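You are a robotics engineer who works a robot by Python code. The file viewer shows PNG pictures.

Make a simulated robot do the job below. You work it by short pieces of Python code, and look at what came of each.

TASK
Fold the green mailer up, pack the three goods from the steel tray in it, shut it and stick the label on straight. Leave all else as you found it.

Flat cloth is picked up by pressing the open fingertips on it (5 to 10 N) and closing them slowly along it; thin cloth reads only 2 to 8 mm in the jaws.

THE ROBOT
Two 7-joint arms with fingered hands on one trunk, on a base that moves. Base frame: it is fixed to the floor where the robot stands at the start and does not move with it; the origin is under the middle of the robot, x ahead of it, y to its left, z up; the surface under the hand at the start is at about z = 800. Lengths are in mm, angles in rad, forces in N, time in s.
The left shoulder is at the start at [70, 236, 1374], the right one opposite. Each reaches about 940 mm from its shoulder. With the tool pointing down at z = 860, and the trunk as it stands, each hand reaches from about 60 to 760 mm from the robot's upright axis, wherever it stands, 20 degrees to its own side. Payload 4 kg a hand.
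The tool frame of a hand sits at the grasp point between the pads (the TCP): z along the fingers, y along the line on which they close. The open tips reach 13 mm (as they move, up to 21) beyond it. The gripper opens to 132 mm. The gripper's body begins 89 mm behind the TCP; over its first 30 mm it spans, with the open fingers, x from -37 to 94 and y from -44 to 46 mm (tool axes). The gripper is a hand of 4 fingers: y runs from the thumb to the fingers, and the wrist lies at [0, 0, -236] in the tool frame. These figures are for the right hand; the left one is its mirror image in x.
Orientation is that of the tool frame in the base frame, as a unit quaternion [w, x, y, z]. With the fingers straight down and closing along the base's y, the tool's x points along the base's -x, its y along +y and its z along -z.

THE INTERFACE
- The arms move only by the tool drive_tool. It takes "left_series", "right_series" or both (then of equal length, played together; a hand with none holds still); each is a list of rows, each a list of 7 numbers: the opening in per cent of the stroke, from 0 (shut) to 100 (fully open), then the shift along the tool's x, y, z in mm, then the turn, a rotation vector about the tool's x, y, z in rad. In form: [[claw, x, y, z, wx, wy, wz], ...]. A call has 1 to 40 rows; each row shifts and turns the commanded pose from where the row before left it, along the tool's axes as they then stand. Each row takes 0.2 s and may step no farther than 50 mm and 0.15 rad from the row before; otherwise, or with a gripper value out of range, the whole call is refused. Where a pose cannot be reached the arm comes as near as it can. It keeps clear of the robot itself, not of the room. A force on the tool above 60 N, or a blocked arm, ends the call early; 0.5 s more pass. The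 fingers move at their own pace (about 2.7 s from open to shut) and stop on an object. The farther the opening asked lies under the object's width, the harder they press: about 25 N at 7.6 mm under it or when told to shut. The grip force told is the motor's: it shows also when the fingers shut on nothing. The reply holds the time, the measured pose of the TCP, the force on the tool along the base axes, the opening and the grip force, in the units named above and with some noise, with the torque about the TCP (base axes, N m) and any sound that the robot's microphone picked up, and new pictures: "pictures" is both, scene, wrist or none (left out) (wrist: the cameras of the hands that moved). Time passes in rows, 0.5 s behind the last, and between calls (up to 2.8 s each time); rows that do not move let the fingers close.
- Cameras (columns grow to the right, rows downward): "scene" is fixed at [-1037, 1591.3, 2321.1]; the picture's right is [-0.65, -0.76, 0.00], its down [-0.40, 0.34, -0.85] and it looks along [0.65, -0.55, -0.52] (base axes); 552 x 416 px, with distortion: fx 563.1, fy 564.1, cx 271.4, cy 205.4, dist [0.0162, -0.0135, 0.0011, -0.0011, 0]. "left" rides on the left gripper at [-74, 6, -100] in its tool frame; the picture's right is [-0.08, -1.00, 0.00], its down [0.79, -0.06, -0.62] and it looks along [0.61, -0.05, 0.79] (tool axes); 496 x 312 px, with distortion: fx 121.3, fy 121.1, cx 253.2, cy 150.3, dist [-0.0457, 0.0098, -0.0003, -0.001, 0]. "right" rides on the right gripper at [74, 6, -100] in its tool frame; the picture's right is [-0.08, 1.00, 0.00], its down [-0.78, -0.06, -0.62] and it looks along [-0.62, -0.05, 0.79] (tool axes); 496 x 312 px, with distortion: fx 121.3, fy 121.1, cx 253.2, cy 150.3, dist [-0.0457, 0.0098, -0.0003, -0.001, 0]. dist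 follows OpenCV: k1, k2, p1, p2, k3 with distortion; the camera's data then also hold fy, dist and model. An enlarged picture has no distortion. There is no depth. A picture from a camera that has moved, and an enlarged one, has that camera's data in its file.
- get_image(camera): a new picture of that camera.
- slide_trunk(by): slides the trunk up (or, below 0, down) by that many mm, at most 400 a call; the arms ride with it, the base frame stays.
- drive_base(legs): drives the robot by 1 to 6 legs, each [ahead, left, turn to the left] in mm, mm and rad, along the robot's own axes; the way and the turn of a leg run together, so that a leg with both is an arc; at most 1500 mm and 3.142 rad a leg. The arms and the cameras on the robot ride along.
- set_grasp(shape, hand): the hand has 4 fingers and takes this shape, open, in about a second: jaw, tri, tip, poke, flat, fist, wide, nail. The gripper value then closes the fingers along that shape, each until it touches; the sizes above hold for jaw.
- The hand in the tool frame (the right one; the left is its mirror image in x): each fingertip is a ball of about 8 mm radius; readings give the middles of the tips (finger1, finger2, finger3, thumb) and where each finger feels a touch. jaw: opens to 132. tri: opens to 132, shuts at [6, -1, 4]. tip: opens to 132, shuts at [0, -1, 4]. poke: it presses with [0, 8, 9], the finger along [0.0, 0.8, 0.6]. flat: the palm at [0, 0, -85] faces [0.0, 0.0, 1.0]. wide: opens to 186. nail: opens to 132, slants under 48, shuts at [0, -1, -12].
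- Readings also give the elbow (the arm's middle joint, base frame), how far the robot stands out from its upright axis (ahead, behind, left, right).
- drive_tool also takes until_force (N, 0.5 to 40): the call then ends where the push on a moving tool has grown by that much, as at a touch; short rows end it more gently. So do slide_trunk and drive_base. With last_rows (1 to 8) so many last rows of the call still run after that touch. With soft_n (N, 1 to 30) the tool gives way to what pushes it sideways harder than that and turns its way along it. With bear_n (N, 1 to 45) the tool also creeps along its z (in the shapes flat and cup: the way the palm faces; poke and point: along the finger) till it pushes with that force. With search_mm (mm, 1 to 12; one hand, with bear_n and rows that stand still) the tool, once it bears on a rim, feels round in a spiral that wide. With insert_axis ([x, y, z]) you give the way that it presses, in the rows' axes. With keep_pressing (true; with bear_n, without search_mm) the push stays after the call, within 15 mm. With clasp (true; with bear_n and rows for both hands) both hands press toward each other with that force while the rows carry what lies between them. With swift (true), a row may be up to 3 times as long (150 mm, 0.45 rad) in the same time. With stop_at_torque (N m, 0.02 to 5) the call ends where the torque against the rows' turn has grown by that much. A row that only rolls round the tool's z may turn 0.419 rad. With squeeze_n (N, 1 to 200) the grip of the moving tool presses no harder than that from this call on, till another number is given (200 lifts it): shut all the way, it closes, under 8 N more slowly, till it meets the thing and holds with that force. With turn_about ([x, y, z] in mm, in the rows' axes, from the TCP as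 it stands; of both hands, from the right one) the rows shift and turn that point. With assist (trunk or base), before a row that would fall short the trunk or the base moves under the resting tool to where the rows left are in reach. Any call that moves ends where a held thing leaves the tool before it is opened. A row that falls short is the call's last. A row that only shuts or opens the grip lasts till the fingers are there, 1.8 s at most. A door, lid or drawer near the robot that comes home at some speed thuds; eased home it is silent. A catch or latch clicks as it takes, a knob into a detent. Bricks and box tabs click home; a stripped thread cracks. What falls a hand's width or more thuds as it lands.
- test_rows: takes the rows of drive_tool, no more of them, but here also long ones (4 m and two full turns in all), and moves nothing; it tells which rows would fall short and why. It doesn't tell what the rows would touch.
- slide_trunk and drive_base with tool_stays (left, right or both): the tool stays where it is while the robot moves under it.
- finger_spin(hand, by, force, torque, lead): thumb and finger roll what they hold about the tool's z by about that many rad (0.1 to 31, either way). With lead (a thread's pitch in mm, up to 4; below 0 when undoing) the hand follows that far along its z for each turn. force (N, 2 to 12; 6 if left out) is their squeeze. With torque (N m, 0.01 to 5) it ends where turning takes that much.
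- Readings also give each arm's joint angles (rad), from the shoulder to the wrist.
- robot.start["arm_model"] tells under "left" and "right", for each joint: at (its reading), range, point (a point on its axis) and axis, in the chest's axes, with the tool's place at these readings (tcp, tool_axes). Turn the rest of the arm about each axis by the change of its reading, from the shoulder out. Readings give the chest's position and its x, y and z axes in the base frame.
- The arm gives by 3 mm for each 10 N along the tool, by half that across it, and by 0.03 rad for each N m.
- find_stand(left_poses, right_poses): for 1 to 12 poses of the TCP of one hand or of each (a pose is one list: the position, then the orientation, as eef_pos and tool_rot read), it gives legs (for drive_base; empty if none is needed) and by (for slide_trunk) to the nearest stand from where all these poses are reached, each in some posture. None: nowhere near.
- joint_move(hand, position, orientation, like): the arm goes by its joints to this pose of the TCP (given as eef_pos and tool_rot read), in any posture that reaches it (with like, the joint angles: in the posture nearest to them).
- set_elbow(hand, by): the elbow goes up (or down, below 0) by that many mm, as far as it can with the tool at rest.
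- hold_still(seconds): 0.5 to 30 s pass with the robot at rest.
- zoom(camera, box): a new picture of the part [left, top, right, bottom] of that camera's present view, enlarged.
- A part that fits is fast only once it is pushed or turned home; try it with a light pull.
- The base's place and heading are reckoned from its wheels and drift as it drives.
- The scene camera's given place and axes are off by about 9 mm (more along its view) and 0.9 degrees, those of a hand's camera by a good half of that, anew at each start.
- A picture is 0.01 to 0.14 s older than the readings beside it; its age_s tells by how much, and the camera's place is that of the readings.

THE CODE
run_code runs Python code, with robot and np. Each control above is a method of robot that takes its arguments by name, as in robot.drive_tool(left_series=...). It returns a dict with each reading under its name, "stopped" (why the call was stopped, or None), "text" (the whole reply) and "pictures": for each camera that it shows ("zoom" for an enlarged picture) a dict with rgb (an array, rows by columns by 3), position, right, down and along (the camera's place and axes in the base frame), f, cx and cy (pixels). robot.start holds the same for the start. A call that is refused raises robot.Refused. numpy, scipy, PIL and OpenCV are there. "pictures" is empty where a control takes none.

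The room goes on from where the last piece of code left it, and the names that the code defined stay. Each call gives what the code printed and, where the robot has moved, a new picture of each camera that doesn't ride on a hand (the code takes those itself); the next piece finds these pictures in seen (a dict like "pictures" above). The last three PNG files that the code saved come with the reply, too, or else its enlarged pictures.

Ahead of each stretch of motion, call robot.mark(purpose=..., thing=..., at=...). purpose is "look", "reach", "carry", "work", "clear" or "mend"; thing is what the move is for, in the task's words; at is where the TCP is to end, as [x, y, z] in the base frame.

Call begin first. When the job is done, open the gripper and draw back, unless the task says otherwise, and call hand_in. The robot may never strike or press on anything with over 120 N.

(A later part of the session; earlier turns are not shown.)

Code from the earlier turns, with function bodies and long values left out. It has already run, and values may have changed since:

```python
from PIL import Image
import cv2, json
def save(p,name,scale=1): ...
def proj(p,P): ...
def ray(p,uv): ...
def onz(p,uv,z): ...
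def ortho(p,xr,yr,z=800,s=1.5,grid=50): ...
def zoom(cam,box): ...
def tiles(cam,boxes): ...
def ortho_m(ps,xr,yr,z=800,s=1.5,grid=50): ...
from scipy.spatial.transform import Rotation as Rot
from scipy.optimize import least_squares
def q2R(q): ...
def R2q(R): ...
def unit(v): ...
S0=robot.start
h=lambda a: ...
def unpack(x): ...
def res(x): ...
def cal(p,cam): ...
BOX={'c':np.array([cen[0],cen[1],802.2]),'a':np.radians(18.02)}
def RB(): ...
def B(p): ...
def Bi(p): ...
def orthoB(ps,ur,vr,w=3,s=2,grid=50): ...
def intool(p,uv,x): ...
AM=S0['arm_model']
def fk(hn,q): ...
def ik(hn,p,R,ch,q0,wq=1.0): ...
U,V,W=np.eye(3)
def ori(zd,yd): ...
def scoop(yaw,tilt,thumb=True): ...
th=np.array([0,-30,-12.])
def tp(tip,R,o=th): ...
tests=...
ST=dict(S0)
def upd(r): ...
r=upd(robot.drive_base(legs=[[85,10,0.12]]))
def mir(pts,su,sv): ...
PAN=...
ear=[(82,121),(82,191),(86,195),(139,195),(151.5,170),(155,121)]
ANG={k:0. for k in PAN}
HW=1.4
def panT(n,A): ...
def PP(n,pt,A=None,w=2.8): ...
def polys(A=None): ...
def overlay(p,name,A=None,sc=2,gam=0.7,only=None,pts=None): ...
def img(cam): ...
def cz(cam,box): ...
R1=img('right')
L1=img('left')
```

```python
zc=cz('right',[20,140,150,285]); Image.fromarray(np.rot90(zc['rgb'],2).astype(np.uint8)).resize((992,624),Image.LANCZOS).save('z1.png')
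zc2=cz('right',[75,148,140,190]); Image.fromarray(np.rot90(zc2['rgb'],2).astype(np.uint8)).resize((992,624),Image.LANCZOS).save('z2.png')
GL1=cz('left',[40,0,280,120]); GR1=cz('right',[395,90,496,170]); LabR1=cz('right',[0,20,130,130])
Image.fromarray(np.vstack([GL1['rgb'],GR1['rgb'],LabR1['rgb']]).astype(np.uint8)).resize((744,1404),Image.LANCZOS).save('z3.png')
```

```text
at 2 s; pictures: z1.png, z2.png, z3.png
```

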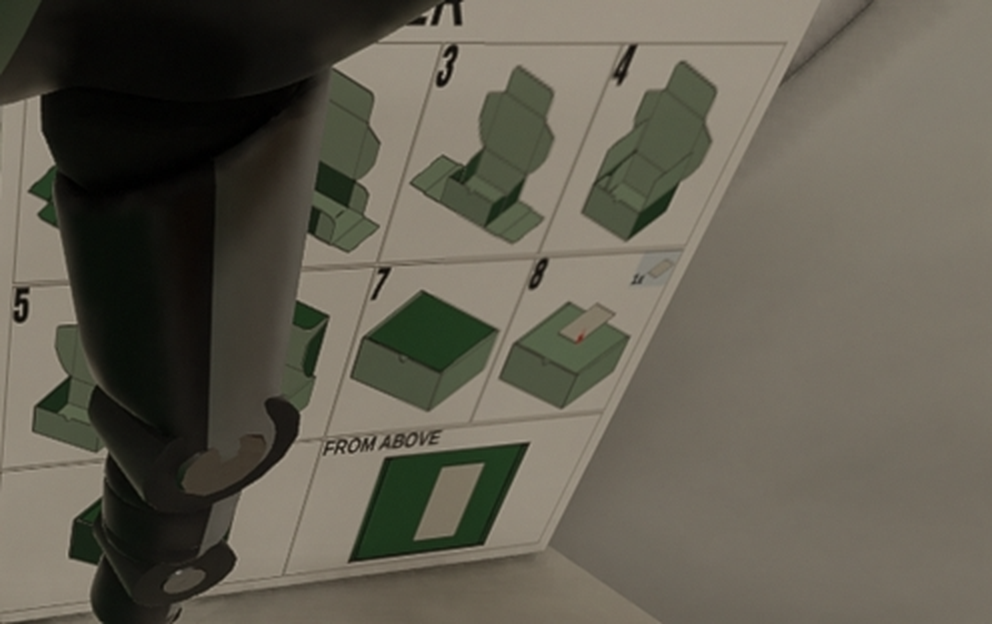

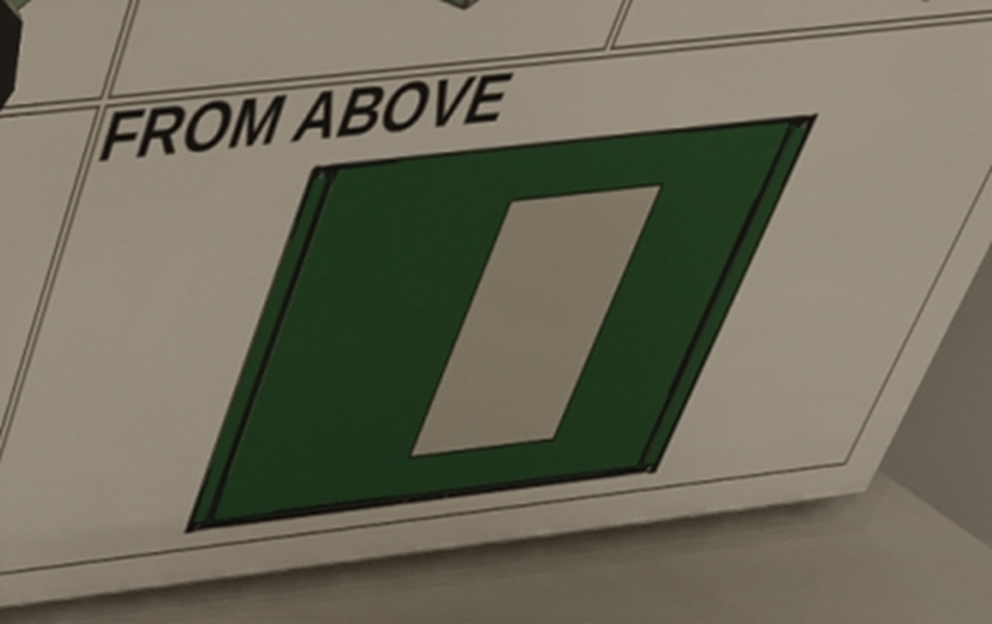

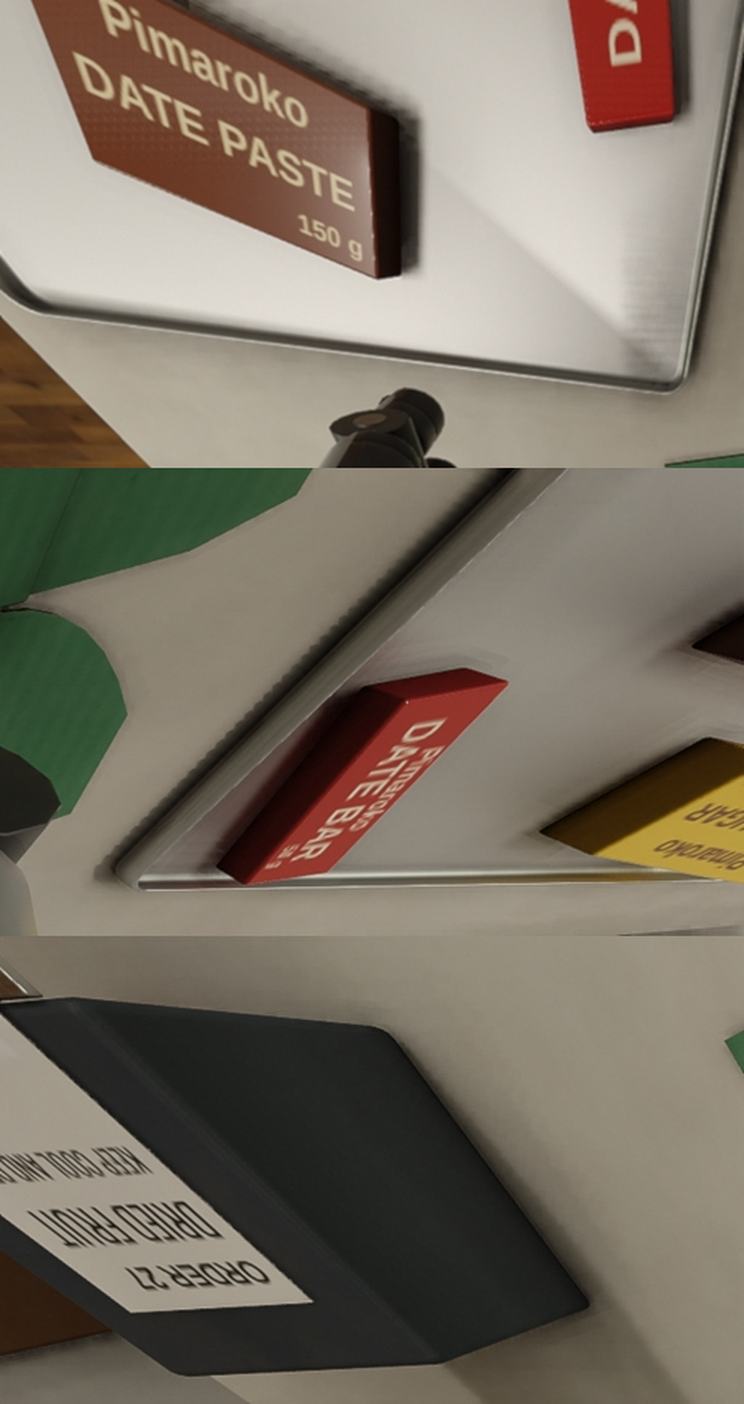

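```python
Hh=cv2.getPerspectiveTransform(np.float32([(315,167),(817,115),(655,471),(186,532)]),np.float32([(80.6,125),(80.6,-125),(-80.6,-125),(-80.6,125)]))
print('label on card',cv2.perspectiveTransform(np.float32([[(511,201),(662,183),(554,438),(410,457)]]),Hh))
from scipy.interpolate import PchipInterpolator
def pose(hn): return np.array(ST[hn+'_eef_pos'],float),q2R(ST[hn+'_tool_rot'])
def poseB(hn):
    p,R=pose(hn); return Bi(p),RB().T@R
def tipsB(hn):
    p,R=poseB(hn); return p+np.array(ST[hn+'_fingertips'])@R.T
CLAW={'left':100.,'right':100.}
def plan(hn,wps,v=30,w=0.11,n=None,ease=True,start=None):
    # wps in box frame: (p,R,claw); smooth path through them
    p0,R0_=start or poseB(hn); ps=[p0]; Rs=[R0_]; cs=[CLAW[hn]]
    for p,R,c in wps: ps.append(np.array(p,float)); Rs.append(Rs[-1] if R is None else R); cs.append(cs[-1] if c is None else c)
    rv=[Rot.from_matrix(Rs[i].T@Rs[i+1]).as_rotvec() for i in range(len(ps)-1)]
    d=[max(np.linalg.norm(ps[i+1]-ps[i])/v,np.linalg.norm(rv[i])/w,abs(cs[i+1]-cs[i])/7.,1e-2) for i in range(len(rv))]
    s=np.r_[0,np.cumsum(d)]; f=PchipInterpolator(s,np.array(ps))
    if n is None: n=int(np.ceil(s[-1]*(1.15 if ease else 1)))+(1 if ease else 0)
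    t=np.arange(1,n+1)/n
    if ease and n>3:
        wv=np.minimum(1,np.minimum(np.arange(n)+.8,n-np.arange(n)-.3)/2.5); t=np.cumsum(wv)/wv.sum()
    out=[]
    for x in t*s[-1]:
        i=min(np.searchsorted(s,x,side='right')-1,len(d)-1); a=min(1,(x-s[i])/d[i])
        out.append((f(min(x,s[-1])),Rs[i]@Rot.from_rotvec(rv[i]*a).as_matrix(),cs[i]+(cs[i+1]-cs[i])*a))
    return out
def rows(hn,seq,start=None):
    p,R=start or poseB(hn); out=[]
    for p2,R2,c in seq:
        out.append([float(np.clip(c,0,100))]+[float(a) for a in R.T@(p2-p)]+[float(a) for a in Rot.from_matrix(R.T@R2).as_rotvec()]); p,R=p2,R2
    return out
def desc(R): return 'z%s y%s'%(R[:,2].round(2),R[:,1].round(2))
def rep(r,hs=('left','right')):
    print('t',r.get('time_s'),'stopped',r['stopped'])
    for hn in hs:
        p,R=poseB(hn); print(' ',hn,p.round(1),desc(R),'F',(np.array(ST[hn+'_wrist_force'])@RB()).round(1),'T',(np.array(ST[hn+'_ft_torque'])@RB()).round(2),'open',ST[hn+'_opening'],'q',np.array(ST[hn+'_joint angles']))
    for k,v in r.items():
        if k not in S0 and k not in ('text',): print('  ',k,':',v)
    extra=[l for l in r['text'].split('\n') if l.split(':')[0] not in r]
    if extra: print('  text:',extra)
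def run(L=None,R=None,startL=None,startR=None,quiet=False,**kw):
    a={}
    if L is not None: a['left_series']=rows('left',L,startL)
    if R is not None: a['right_series']=rows('right',R,startR)
    n=len(next(iter(a.values()))); i=0
    while i<n:
        m=n-i if n-i<=40 else min(40,(n-i+1)//2)
        r=upd(robot.drive_tool(**{k:v[i:i+m] for k,v in a.items()},**kw)); i+=m
        if r['stopped']: break
    if L is not None: CLAW['left']=L[-1][2]
    if R is not None: CLAW['right']=R[-1][2]
    if not quiet: rep(r)
    return r
def both(wl,wr,**k):
    n=max(len(plan('left',wl,**k)),len(plan('right',wr,**k))); return plan('left',wl,n=n,**k),plan('right',wr,n=n,**k)
def test(L=None,R=None):
    a={}
    if L is not None: a['left_series']=rows('left',L[:40] if len(L)<=40 else L[::-1][::2][::-1])
    if R is not None: a['right_series']=rows('right',R[:40] if len(R)<=40 else R[::-1][::2][::-1])
    t=robot.test_rows(**a)['text']; print('TEST:',t); return t
def mark(purpose,thing,p): robot.mark(purpose=purpose,thing=thing,at=[round(float(a),1) for a in B(p)])
mark('reach','green mailer, front wall',[-160,100,70])
r=upd(robot.set_grasp(shape='nail',hand='left')); rep(r); print(ST['left_fingertips'])
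RH=ori(-W,V)
wl=[((-120,190,110),scoop(25,15),50),((-150,100,62),scoop(0,25),34)]
wr=[((10,-65,30),RH,50)]
Ls,Rs=both(wl,wr); print(len(Ls)); test(Ls,Rs)
```

```text
label on card [[[ 56.97  18.55]
  [ 57.74 -57.51]
  [-57.09 -58.25]
  [-57.48  18.07]]]
t 2.7 stopped None
  left [130.7 282.1 118.6] z[-0. -0. -1.] y[ 0.19  0.98 -0.  ] F [-1.  -0.5 -0.6] T [0.01 0.05 0.02] open 131.7 q [ 0.41  0.1   0.1   1.49  0.15 -1.91  1.3 ]
  right [  52.6 -154.1  163.5] z[-0.  0. -1.] y[0.2  0.98 0.  ] F [-0.2 -1.1 -1.2] T [-0.02  0.01  0.01] open 132.0 q [ 0.49 -0.18 -0.06  1.48 -0.32 -2.   -1.14]
[[-22.8, 97.9, -8.8], [0.6, 73.7, 5.2], [22.9, 99.0, -9.0], [-0.6, -76.2, 3.1]]
17
TEST: every row is in reach
left fingertips at the last pose, as now bent (base frame): [[503.0, 153.0, 914.0], [481.0, 170.0, 891.0], [490.0, 197.0, 915.0], [351.0, 128.0, 830.0]]
right fingertips at the last pose, as now bent (base frame): [[574.0, 105.0, 828.0], [596.0, 112.0, 828.0], [618.0, 119.0, 828.0], [643.0, -30.0, 829.0]]
at 3 s; pictures: scene
```

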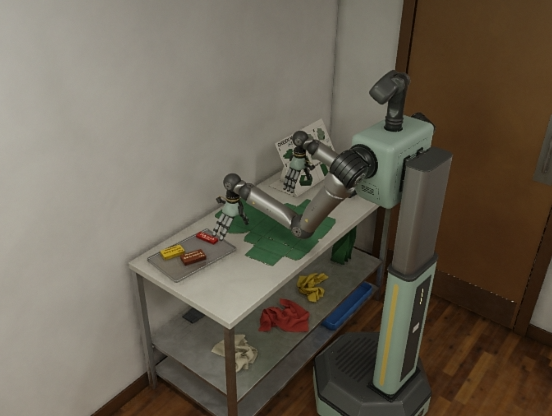

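```python
wl=[((-110,190,105),scoop(25,15),55),((-140,100,35),scoop(0,25),33)]
wr=[((10,-65,26),RH,50)]
Ls,Rs=both(wl,wr)
r=run(Ls,Rs)
mark('work','green mailer, hold its floor down',[10,-65,15])
r=upd(robot.drive_tool(right_series=[[50,0,0,4,0,0,0]]*4,until_force=3)); rep(r); print(tipsB('right'),ST['right_fingertips'])
r=upd(robot.drive_tool(right_series=[[50,0,0,0,0,0,0]]*4,bear_n=18,keep_pressing=True)); rep(r); print(tipsB('right'),ST['right_fingertips'])
print(tipsB('left'),ST['left_fingertips'])
L1=img('left'); R1=img('right')
Image.fromarray(np.vstack([overlay(R1,None),overlay(L1,None)])).save('o1.png')
save(zoom('scene',[230,170,350,275]),'z1.png',2)
```

```text
t 7.2 stopped None
  left [-140.3   99.3   34. ] z[ 0.42  0.   -0.91] y[ 0.91 -0.    0.42] F [ 0.2  0.8 -0.3] T [ 0.    0.   -0.01] open 41.7 q [ 0.24  0.61 -1.17  2.09 -0.48 -1.53  1.9 ]
  right [  8.  -64.9  26.8] z[-0. -0. -1.] y[ 0.  1. -0.] F [-0.5 -0.7 -0.4] T [-0.01  0.03 -0.02] open 65.8 q [ 0.31 -0.14 -0.3   1.34 -0.37 -1.69 -1.07]
   left joints allow a turn about the tool's z of : [5.585, -2.269]
   right joints allow a turn about the tool's z of : [2.793, -0.349]
t 8.6 stopped stopped in row 4 (right hand): the force on the tool changed by as much as was asked; the commanded pose now lies on the row's line, as far along as the tool got
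  left [-140.1   99.2   34. ] z[ 0.42  0.   -0.91] y[ 0.91 -0.    0.42] F [ 0.1 -1.1 -0.3] T [-0.    0.03  0.  ] open 41.7 q [ 0.24  0.61 -1.17  2.09 -0.48 -1.53  1.9 ]
  right [ 10.5 -65.7  15. ] z[-0. -0. -1.] y[ 0.  1. -0.] F [-0.1  0.1  0. ] T [-0.01  0.03  0.03] open 65.8 q [ 0.32 -0.13 -0.3   1.31 -0.37 -1.66 -1.06]
   right joints allow a turn about the tool's z of : [1.92, -2.967]
   stopped in row 4 (right hand) : the force on the tool changed by as much as was asked; the commanded pose now lies on the row's line, as far along as the tool got
[[ -12.63  -24.85    9.75]
 [  10.48  -23.78    9.73]
 [  33.67  -25.41   10.03]
 [  10.57 -108.47   11.77]] [[23.2, 40.8, 5.1], [0.1, 41.9, 5.1], [-23.1, 40.3, 4.8], [-0.1, -42.8, 3.4]]
t 9.7 stopped None
  left [-141.5   99.8   35.4] z[ 0.42  0.   -0.91] y[ 0.91 -0.    0.42] F [-0.2 -0.6 -0.4] T [ 0.01 -0.01 -0.01] open 41.7 q [ 0.24  0.61 -1.17  2.09 -0.48 -1.53  1.9 ]
  right [  8.3 -65.3  14.4] z[ 0.    0.01 -1.  ] y[-0.    1.    0.01] F [-5.6 -2.1 19.5] T [0.46 0.11 0.15] open 65.2 q [ 0.33 -0.14 -0.29  1.29 -0.38 -1.64 -1.07]
   left_mean force : [0.28, -0.12, 0.02]
   right_mean force : [-2.97, -2.08, 14.94]
   right_still pressing with : 18
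   right_touch : [[23.1, 41.7, 14.1], [0.1, 40.1, 14.0], [-23.7, 41.1, 14.0], [0.9, -48.2, 14.1]]
   right joints allow a turn about the tool's z of : [1.396, -4.189]
[[ -14.67  -23.84    9.84]
 [   8.03  -25.03    9.6 ]
 [  30.93  -25.32   10.38]
 [   8.48 -108.04   10.68]] [[23.0, 41.4, 4.8], [0.3, 40.2, 5.1], [-22.6, 39.9, 4.4], [-0.1, -42.8, 3.4]]
[[ -54.18   76.47   87.96]
 [-118.88  100.73   57.74]
 [ -56.34  122.59   83.53]
 [-175.4    99.86   32.7 ]] [[-22.9, 101.4, -10.8], [1.1, 29.9, -10.7], [23.2, 97.4, -7.6], [0.0, -31.9, -11.9]]
at 10 s; pictures: scene, o1.png, z1.png
```

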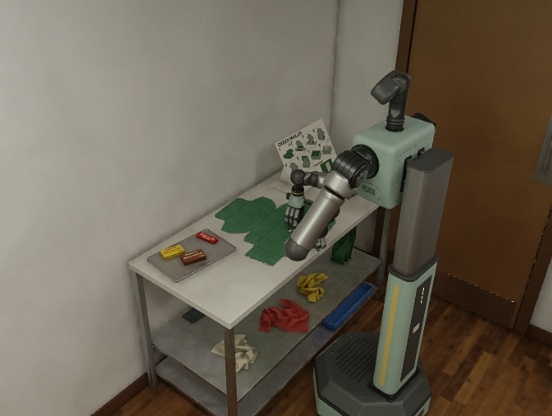

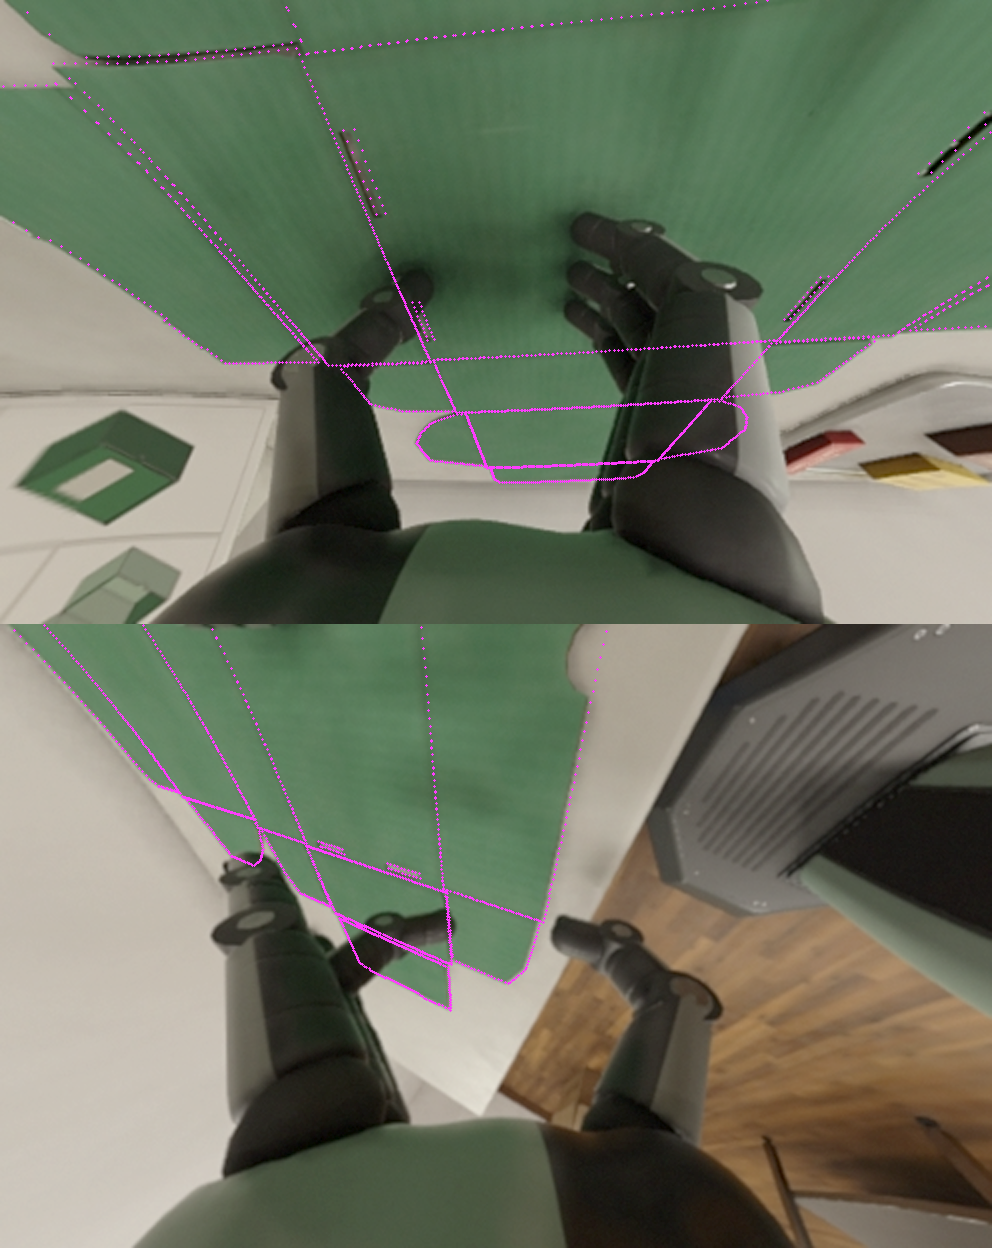

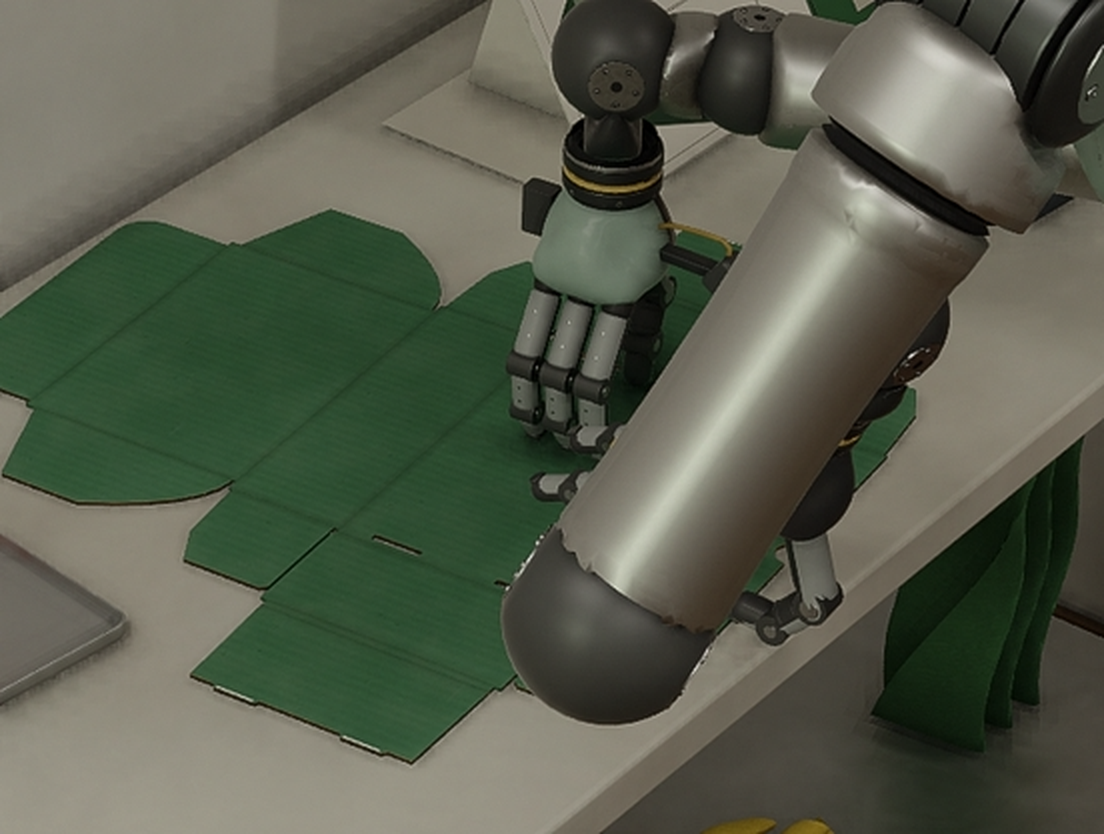

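```python
d=cz('left',[262,132,332,176]); im=(255*(d['rgb']/255.)**0.6).astype(np.uint8); Image.fromarray(im).resize((992,624),Image.LANCZOS).save('z2.png')
save(zoom('scene',[303,236,328,255]),'z1.png',1.5)
g=robot.get_image(camera='left'); print([k for k in g])
```

```text
['stopped', 'text', 'taken', 'pictures']
at 10 s; pictures: z2.png, z1.png
```

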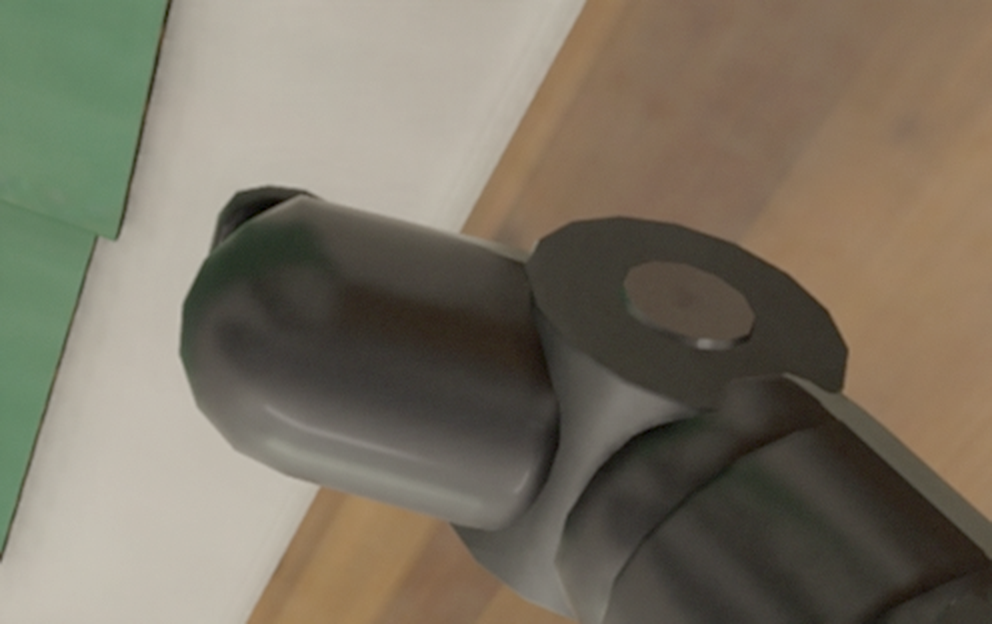

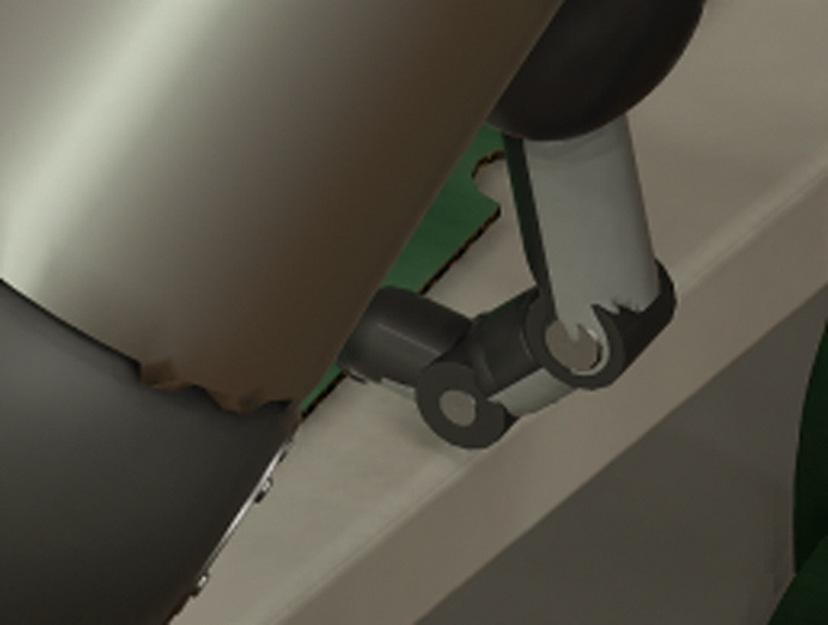

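```python
pL,RL=pose('left')
def intool2(p,uv,x):
    dd=RL.T@ray(p,uv); o=RL.T@(p['position']-pL); return o+dd*(x-o[0])/dd[0]
print('cam DIP',intool2(d,(688/2,300/2),-11.5),'tip',intool2(d,(315/2,335/2),0),'nail end',intool2(d,(218/2,225/2),-2),'nail side',intool2(d,(265/2,186/2),-5), 'ball end',intool2(d,(182/2,320/2),0))
zs=cz('scene',[303,236,328,255])
for n,uv,x in (('DIP',(458,407),11.5),('PIP',(572,345),12.5),('tip',(385,330),0),('nail',(355,375),4)): print(n,intool2(zs,(uv[0]/1.5,uv[1]/1.5),x))
print([ (Bi(robot.get_image(camera='left')['pictures']['left']['position'])).round(1) for i in range(5)])
```

```text
cam DIP [-11.5  -50.51 -23.23] tip [  0.   -32.27 -14.97] nail end [ -2.   -26.66  -5.89] nail side [ -5.   -29.53  -4.96] ball end [  0.   -23.23 -14.3 ]
DIP [ 11.5  -53.43 -22.04]
PIP [ 12.5  -64.29 -53.77]
tip [  0.   -32.58 -14.75]
nail [  4.   -33.19  -4.47]
[array([-180.2,   24.8,  126.8]), array([-180.2,   24.8,  126.8]), array([-180.2,   24.8,  126.8]), array([-180.2,   24.8,  126.8]), array([-180.2,   24.8,  126.8])]
at 10 s; pictures: 059_zoom.png
```

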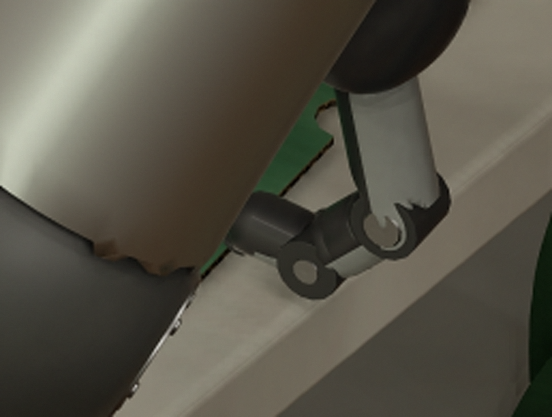

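```python
BOX['c'][2]=800.9
TH=np.array([0,-31.9,-12.5])
R7=scoop(0,7)
mark('reach','green mailer, front wall edge',tp((-169,100,10),R7,TH)[0])
seq=plan('left',[(*tp((-169,100,14),R7,TH),33)],v=10,w=0.09)
r=run(seq); print(tipsB('left'))
dn=list(R7.T@(-W))
r=upd(robot.drive_tool(left_series=[[33,0,0,0,0,0,0]]*6,bear_n=3)); rep(r); print(tipsB('left'))
d=cz('left',[262,132,332,176]); overlay(d,'z2.png',gam=.6)
```

```text
t 11.4 stopped None
  left [-136.    99.8    5. ] z[ 0.12  0.   -0.99] y[ 0.99 -0.    0.12] F [-0.2  0.5  0.1] T [0.   0.   0.01] open 41.7 q [-0.19  0.13 -0.39  1.93 -0.62 -1.61  1.22]
  right [  8.7 -65.9  15.4] z[-0.    0.01 -1.  ] y[-0.    1.    0.01] F [-3.2 -3.8 17.6] T [0.45 0.14 0.09] open 65.6 q [ 0.33 -0.14 -0.29  1.29 -0.38 -1.65 -1.08]
   right_still pressing with : 18
   right_touch : [[23.3, 42.2, 14.7], [-0.6, 42.8, 13.7], [-23.6, 42.2, 14.0], [0.6, -48.2, 13.1]]
   left joints allow a turn about the tool's z of : [4.712, -3.142]
[[ -36.65   76.72   27.89]
 [-107.59  100.82   19.22]
 [ -40.17  122.83   24.28]
 [-169.08   99.82   12.98]]
t 13.0 stopped None
  left [-135.6   98.6   -1. ] z[ 0.12 -0.   -0.99] y[ 0.99 -0.    0.12] F [-1.1  0.2  3.5] T [-0.02  0.1  -0.01] open 42.0 q [-0.18  0.14 -0.4   1.91 -0.61 -1.59  1.23]
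  right [  8.8 -65.6  15.8] z[-0.    0.01 -1.  ] y[-0.    1.    0.01] F [-4.3 -2.2 16.7] T [0.2  0.03 0.08] open 66.4 q [ 0.33 -0.14 -0.29  1.29 -0.38 -1.65 -1.07]
   left_mean force : [-0.14, -0.17, 0.84]
   left_touch : [None, None, None, [0.0, -32.9, -2.6]]
   right_mean force : [-2.24, -3.47, 17.48]
   right_still pressing with : 18
   right_touch : [[23.3, 41.9, 14.6], [0.3, 41.6, 14.1], [-22.9, 43.0, 13.6], [-0.6, -48.4, 13.9]]
   left joints allow a turn about the tool's z of : [4.712, -3.142]
[[ -36.26   75.57   21.76]
 [-107.21   99.67   13.17]
 [ -39.78  121.67   18.1 ]
 [-168.75   98.56    9.04]]
at 13 s; pictures: scene, z2.png
```

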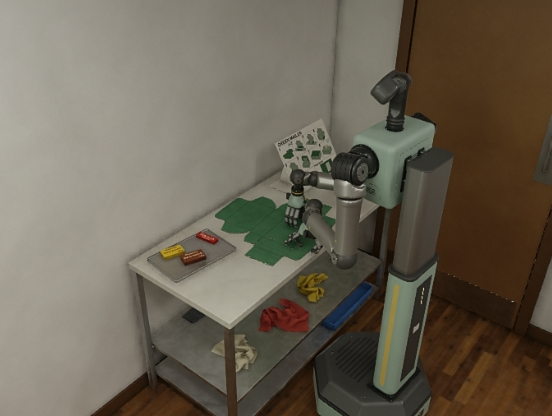

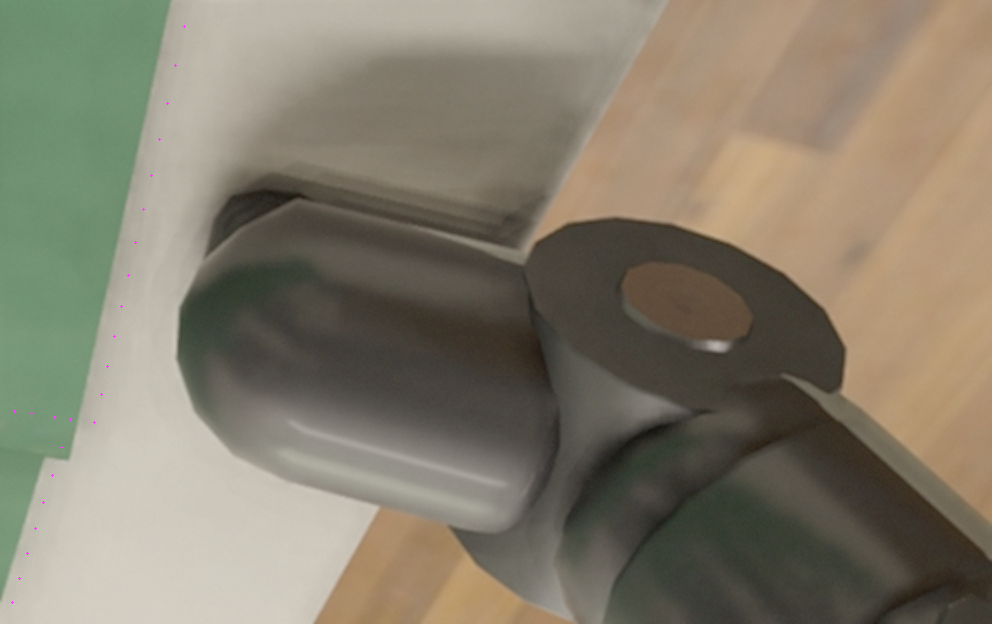

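```python
def step(hn,dB,n=1,c=None,R=None):
    R=poseB(hn)[1] if R is None else R
    return [[float(CLAW[hn] if c is None else c)]+[float(a) for a in R.T@np.array(dB,float)/n]+[0,0,0]]*n
mark('work','green mailer, front wall',[-124,100,0])
r=upd(robot.drive_tool(left_series=step('left',[11,0,0],5,R=R7)+step('left',[0,0,0],2),bear_n=3)); rep(r); print(tipsB('left'))
d=cz('left',[262,132,332,176]); overlay(d,'z2.png',gam=.6)
zs=cz('scene',[275,232,310,258]); overlay(zs,'z1.png',only=[])
```

```text
t 14.9 stopped None
  left [-127.4  100.8   -0.5] z[ 0.11  0.   -0.99] y[ 0.99 -0.    0.11] F [-5.   1.1  4.2] T [ 0.01  0.12 -0.04] open 46.5 q [-0.17  0.12 -0.37  1.89 -0.62 -1.6   1.2 ]
  right [  9.7 -64.7  15.1] z[ 0.    0.01 -1.  ] y[-0.01  1.    0.01] F [-2.4 -2.6 18.9] T [0.62 0.09 0.1 ] open 66.8 q [ 0.33 -0.14 -0.28  1.29 -0.38 -1.64 -1.08]
   left_mean force : [-4.94, 0.35, 4.61]
   left_touch : [None, None, None, [-0.6, -30.5, -3.6]]
   right_mean force : [-1.37, -2.96, 17.13]
   right_still pressing with : 18
   right_touch : [[24.4, 42.4, 13.8], [1.2, 42.8, 13.3], [-22.0, 42.6, 15.4], [1.6, -49.5, 12.8]]
   left joints allow a turn about the tool's z of : [4.712, -3.142]
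[[ -27.93   77.52   21.81]
 [ -98.88  101.75   13.56]
 [ -31.4   123.64   18.26]
 [-161.35  100.84    7.05]]
at 15 s; pictures: scene, z2.png, z1.png
```

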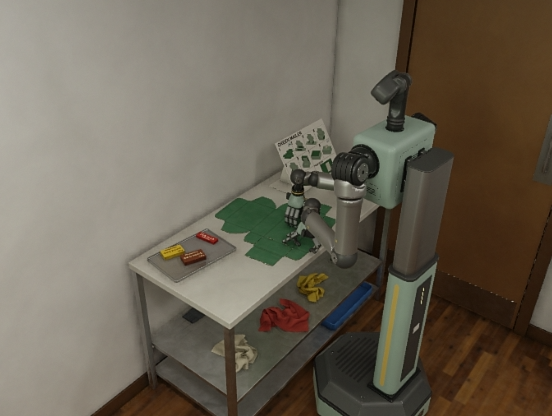

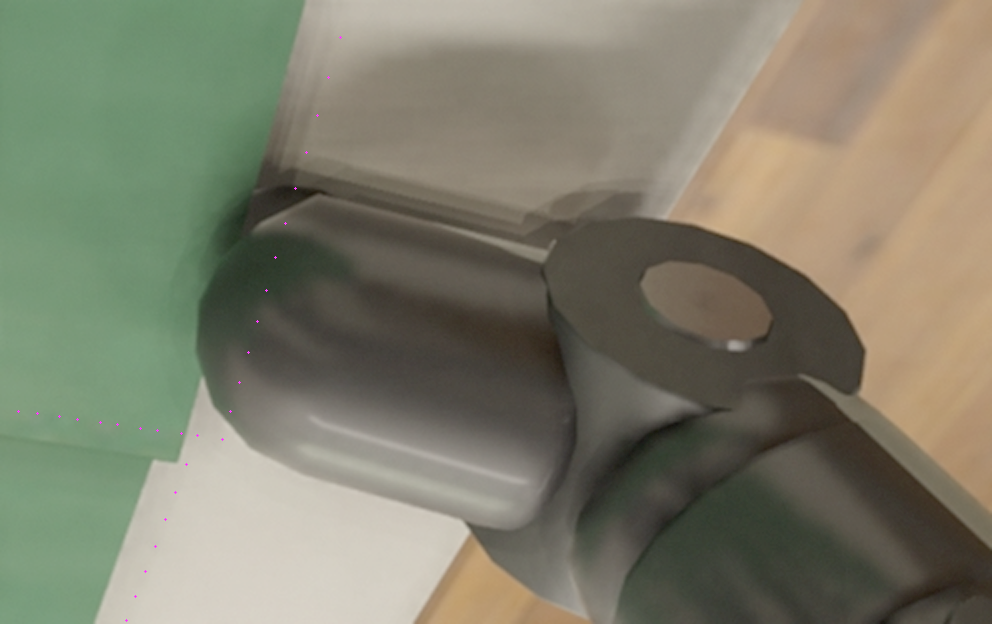

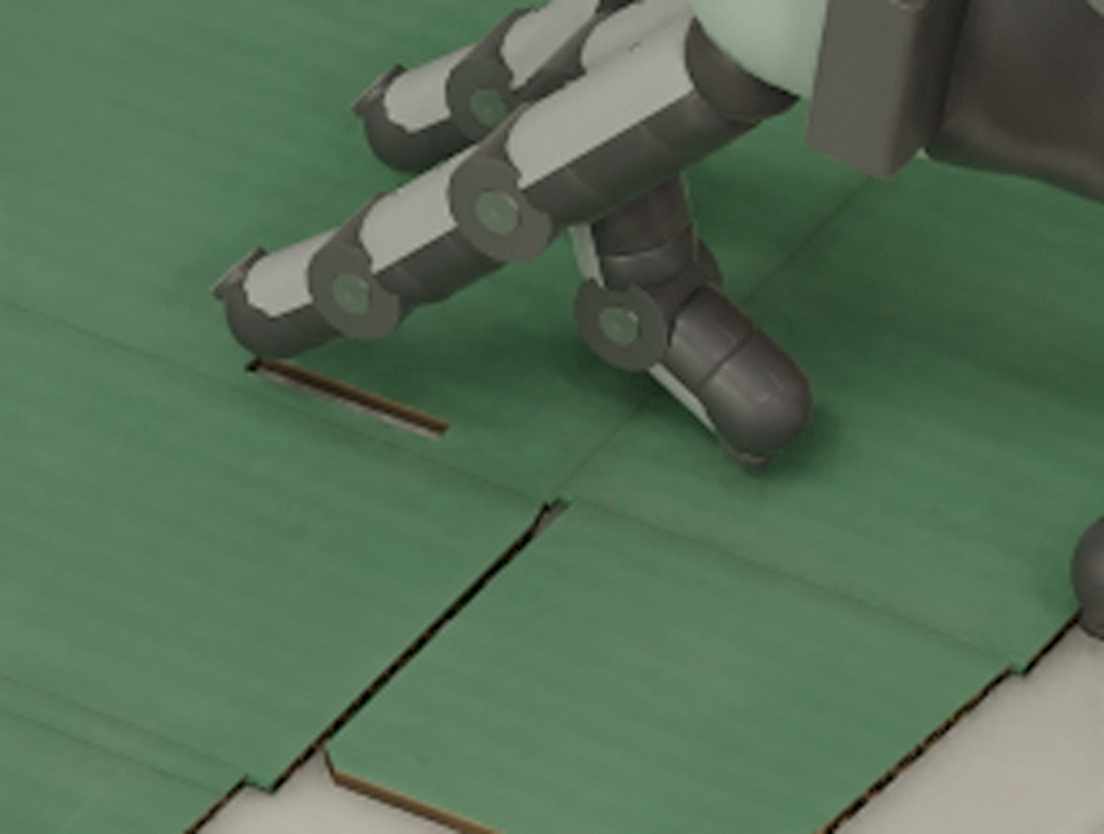

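```python
def arcrows(hn,R,dirv,r,phis,lift0=0,c=None):
    out=[]; dirv=np.array(dirv,float)
    f=lambda p:dirv*r*(1-np.cos(np.radians(p)))+W*r*np.sin(np.radians(p))
    for i in range(len(phis)-1):
        out+=step(hn,f(phis[i+1])-f(phis[i])+(W*lift0 if i==0 else 0),1,c,R)
    return out
r=upd(robot.drive_tool(left_series=arcrows('left',R7,U,74,[0,2,5,9,14,20],1)+step('left',[0,0,0],2))); rep(r); print(tipsB('left'))
d=cz('left',[262,132,332,176]); overlay(d,'z2.png',gam=.6,only=[])
ANG['F']=20
zs=cz('scene',[255,205,335,265]); overlay(zs,'z1.png',only=['F','eFL','eFR','base'])
```

```text
t 16.8 stopped None
  left [-121.    99.6   25.8] z[ 0.12  0.   -0.99] y[ 0.99 -0.    0.12] F [-0.  -0.1 -0.9] T [ 0.01  0.03 -0.02] open 41.8 q [-0.18  0.07 -0.33  1.96 -0.62 -1.68  1.14]
  right [ 11.  -64.6  16. ] z[ 0.    0.01 -1.  ] y[-0.    1.    0.01] F [-0.1  0.6 18.6] T [0.33 0.09 0.  ] open 66.9 q [ 0.33 -0.14 -0.29  1.29 -0.38 -1.64 -1.07]
   left_mean force : [-0.28, -0.01, -0.2]
   right_mean force : [0.42, -0.87, 18.21]
   right_still pressing with : 18
   right_touch : [[24.1, 43.0, 14.3], [1.3, 43.4, 13.2], [-21.5, 42.2, 13.9], [1.2, -47.6, 13.8]]
   left joints allow a turn about the tool's z of : [1.92, -2.967]
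[[ -21.73   76.58   48.98]
 [ -92.64  100.69   40.1 ]
 [ -25.24  122.69   45.34]
 [-152.01   99.57   34.55]]
at 17 s; pictures: scene, z2.png, z1.png
```

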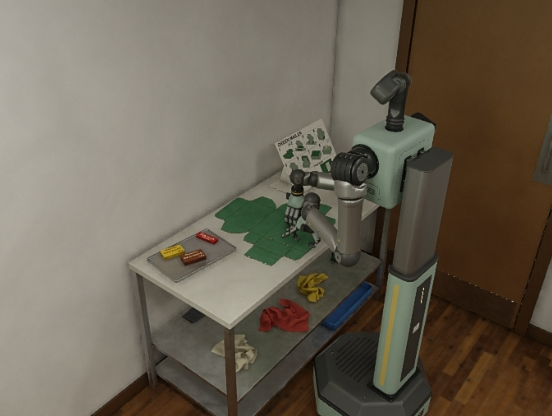

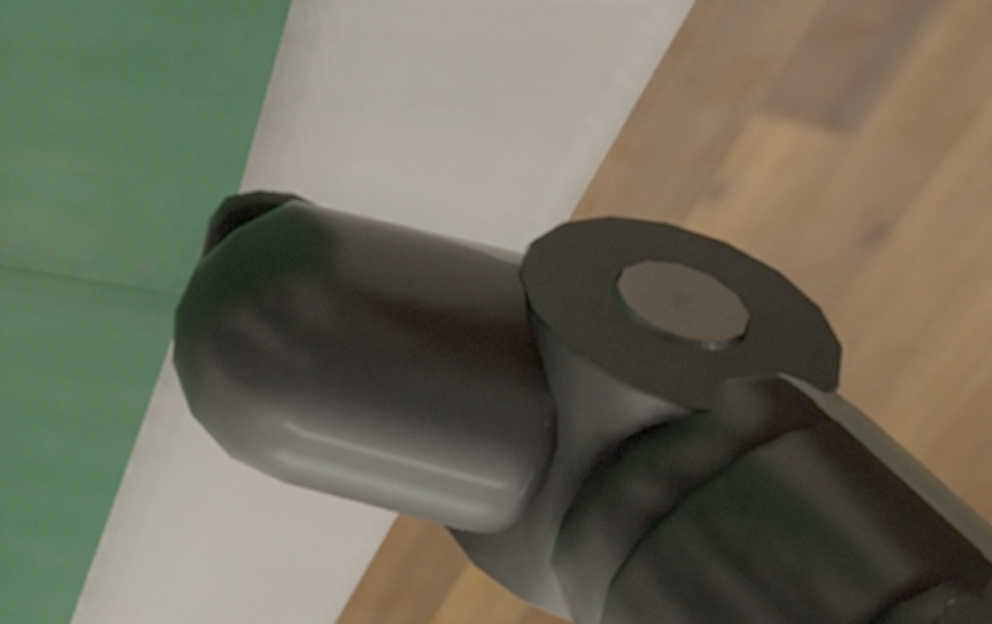

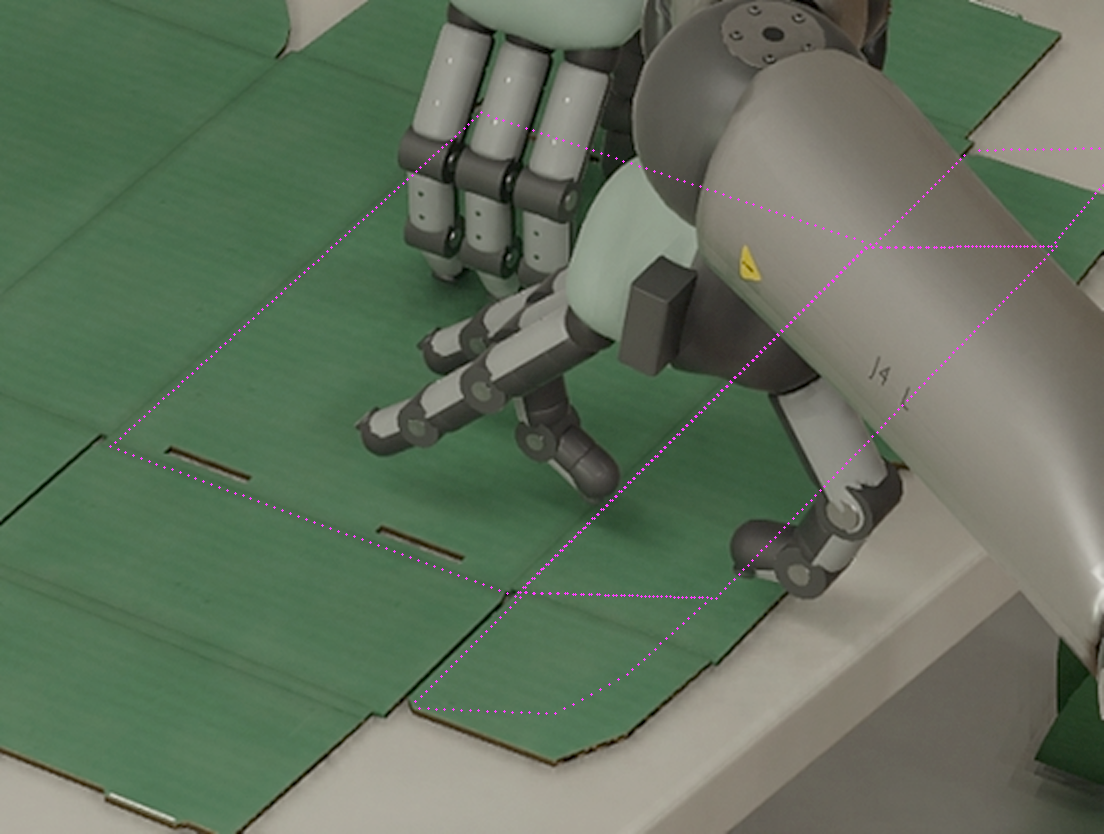

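```python
ANG['F']=0
TLb=[cz('left',b) for b in ([200,0,330,90],[190,70,310,150],[190,140,290,210])]
TRb=[cz('right',b) for b in ([0,0,200,125],[140,40,260,180],[380,20,496,175])]
a=orthoB(TLb,(-190,-30),(-20,220),s=4,grid=20); b=orthoB(TRb,(-100,100),(-230,160),s=3,grid=20)
Image.fromarray(a).save('o1.png'); Image.fromarray(b).save('o2.png')
save(zoom('scene',[304,240,317,250]),'z1.png',1.5)
```

```text
at 17 s; pictures: o1.png, o2.png, z1.png
```

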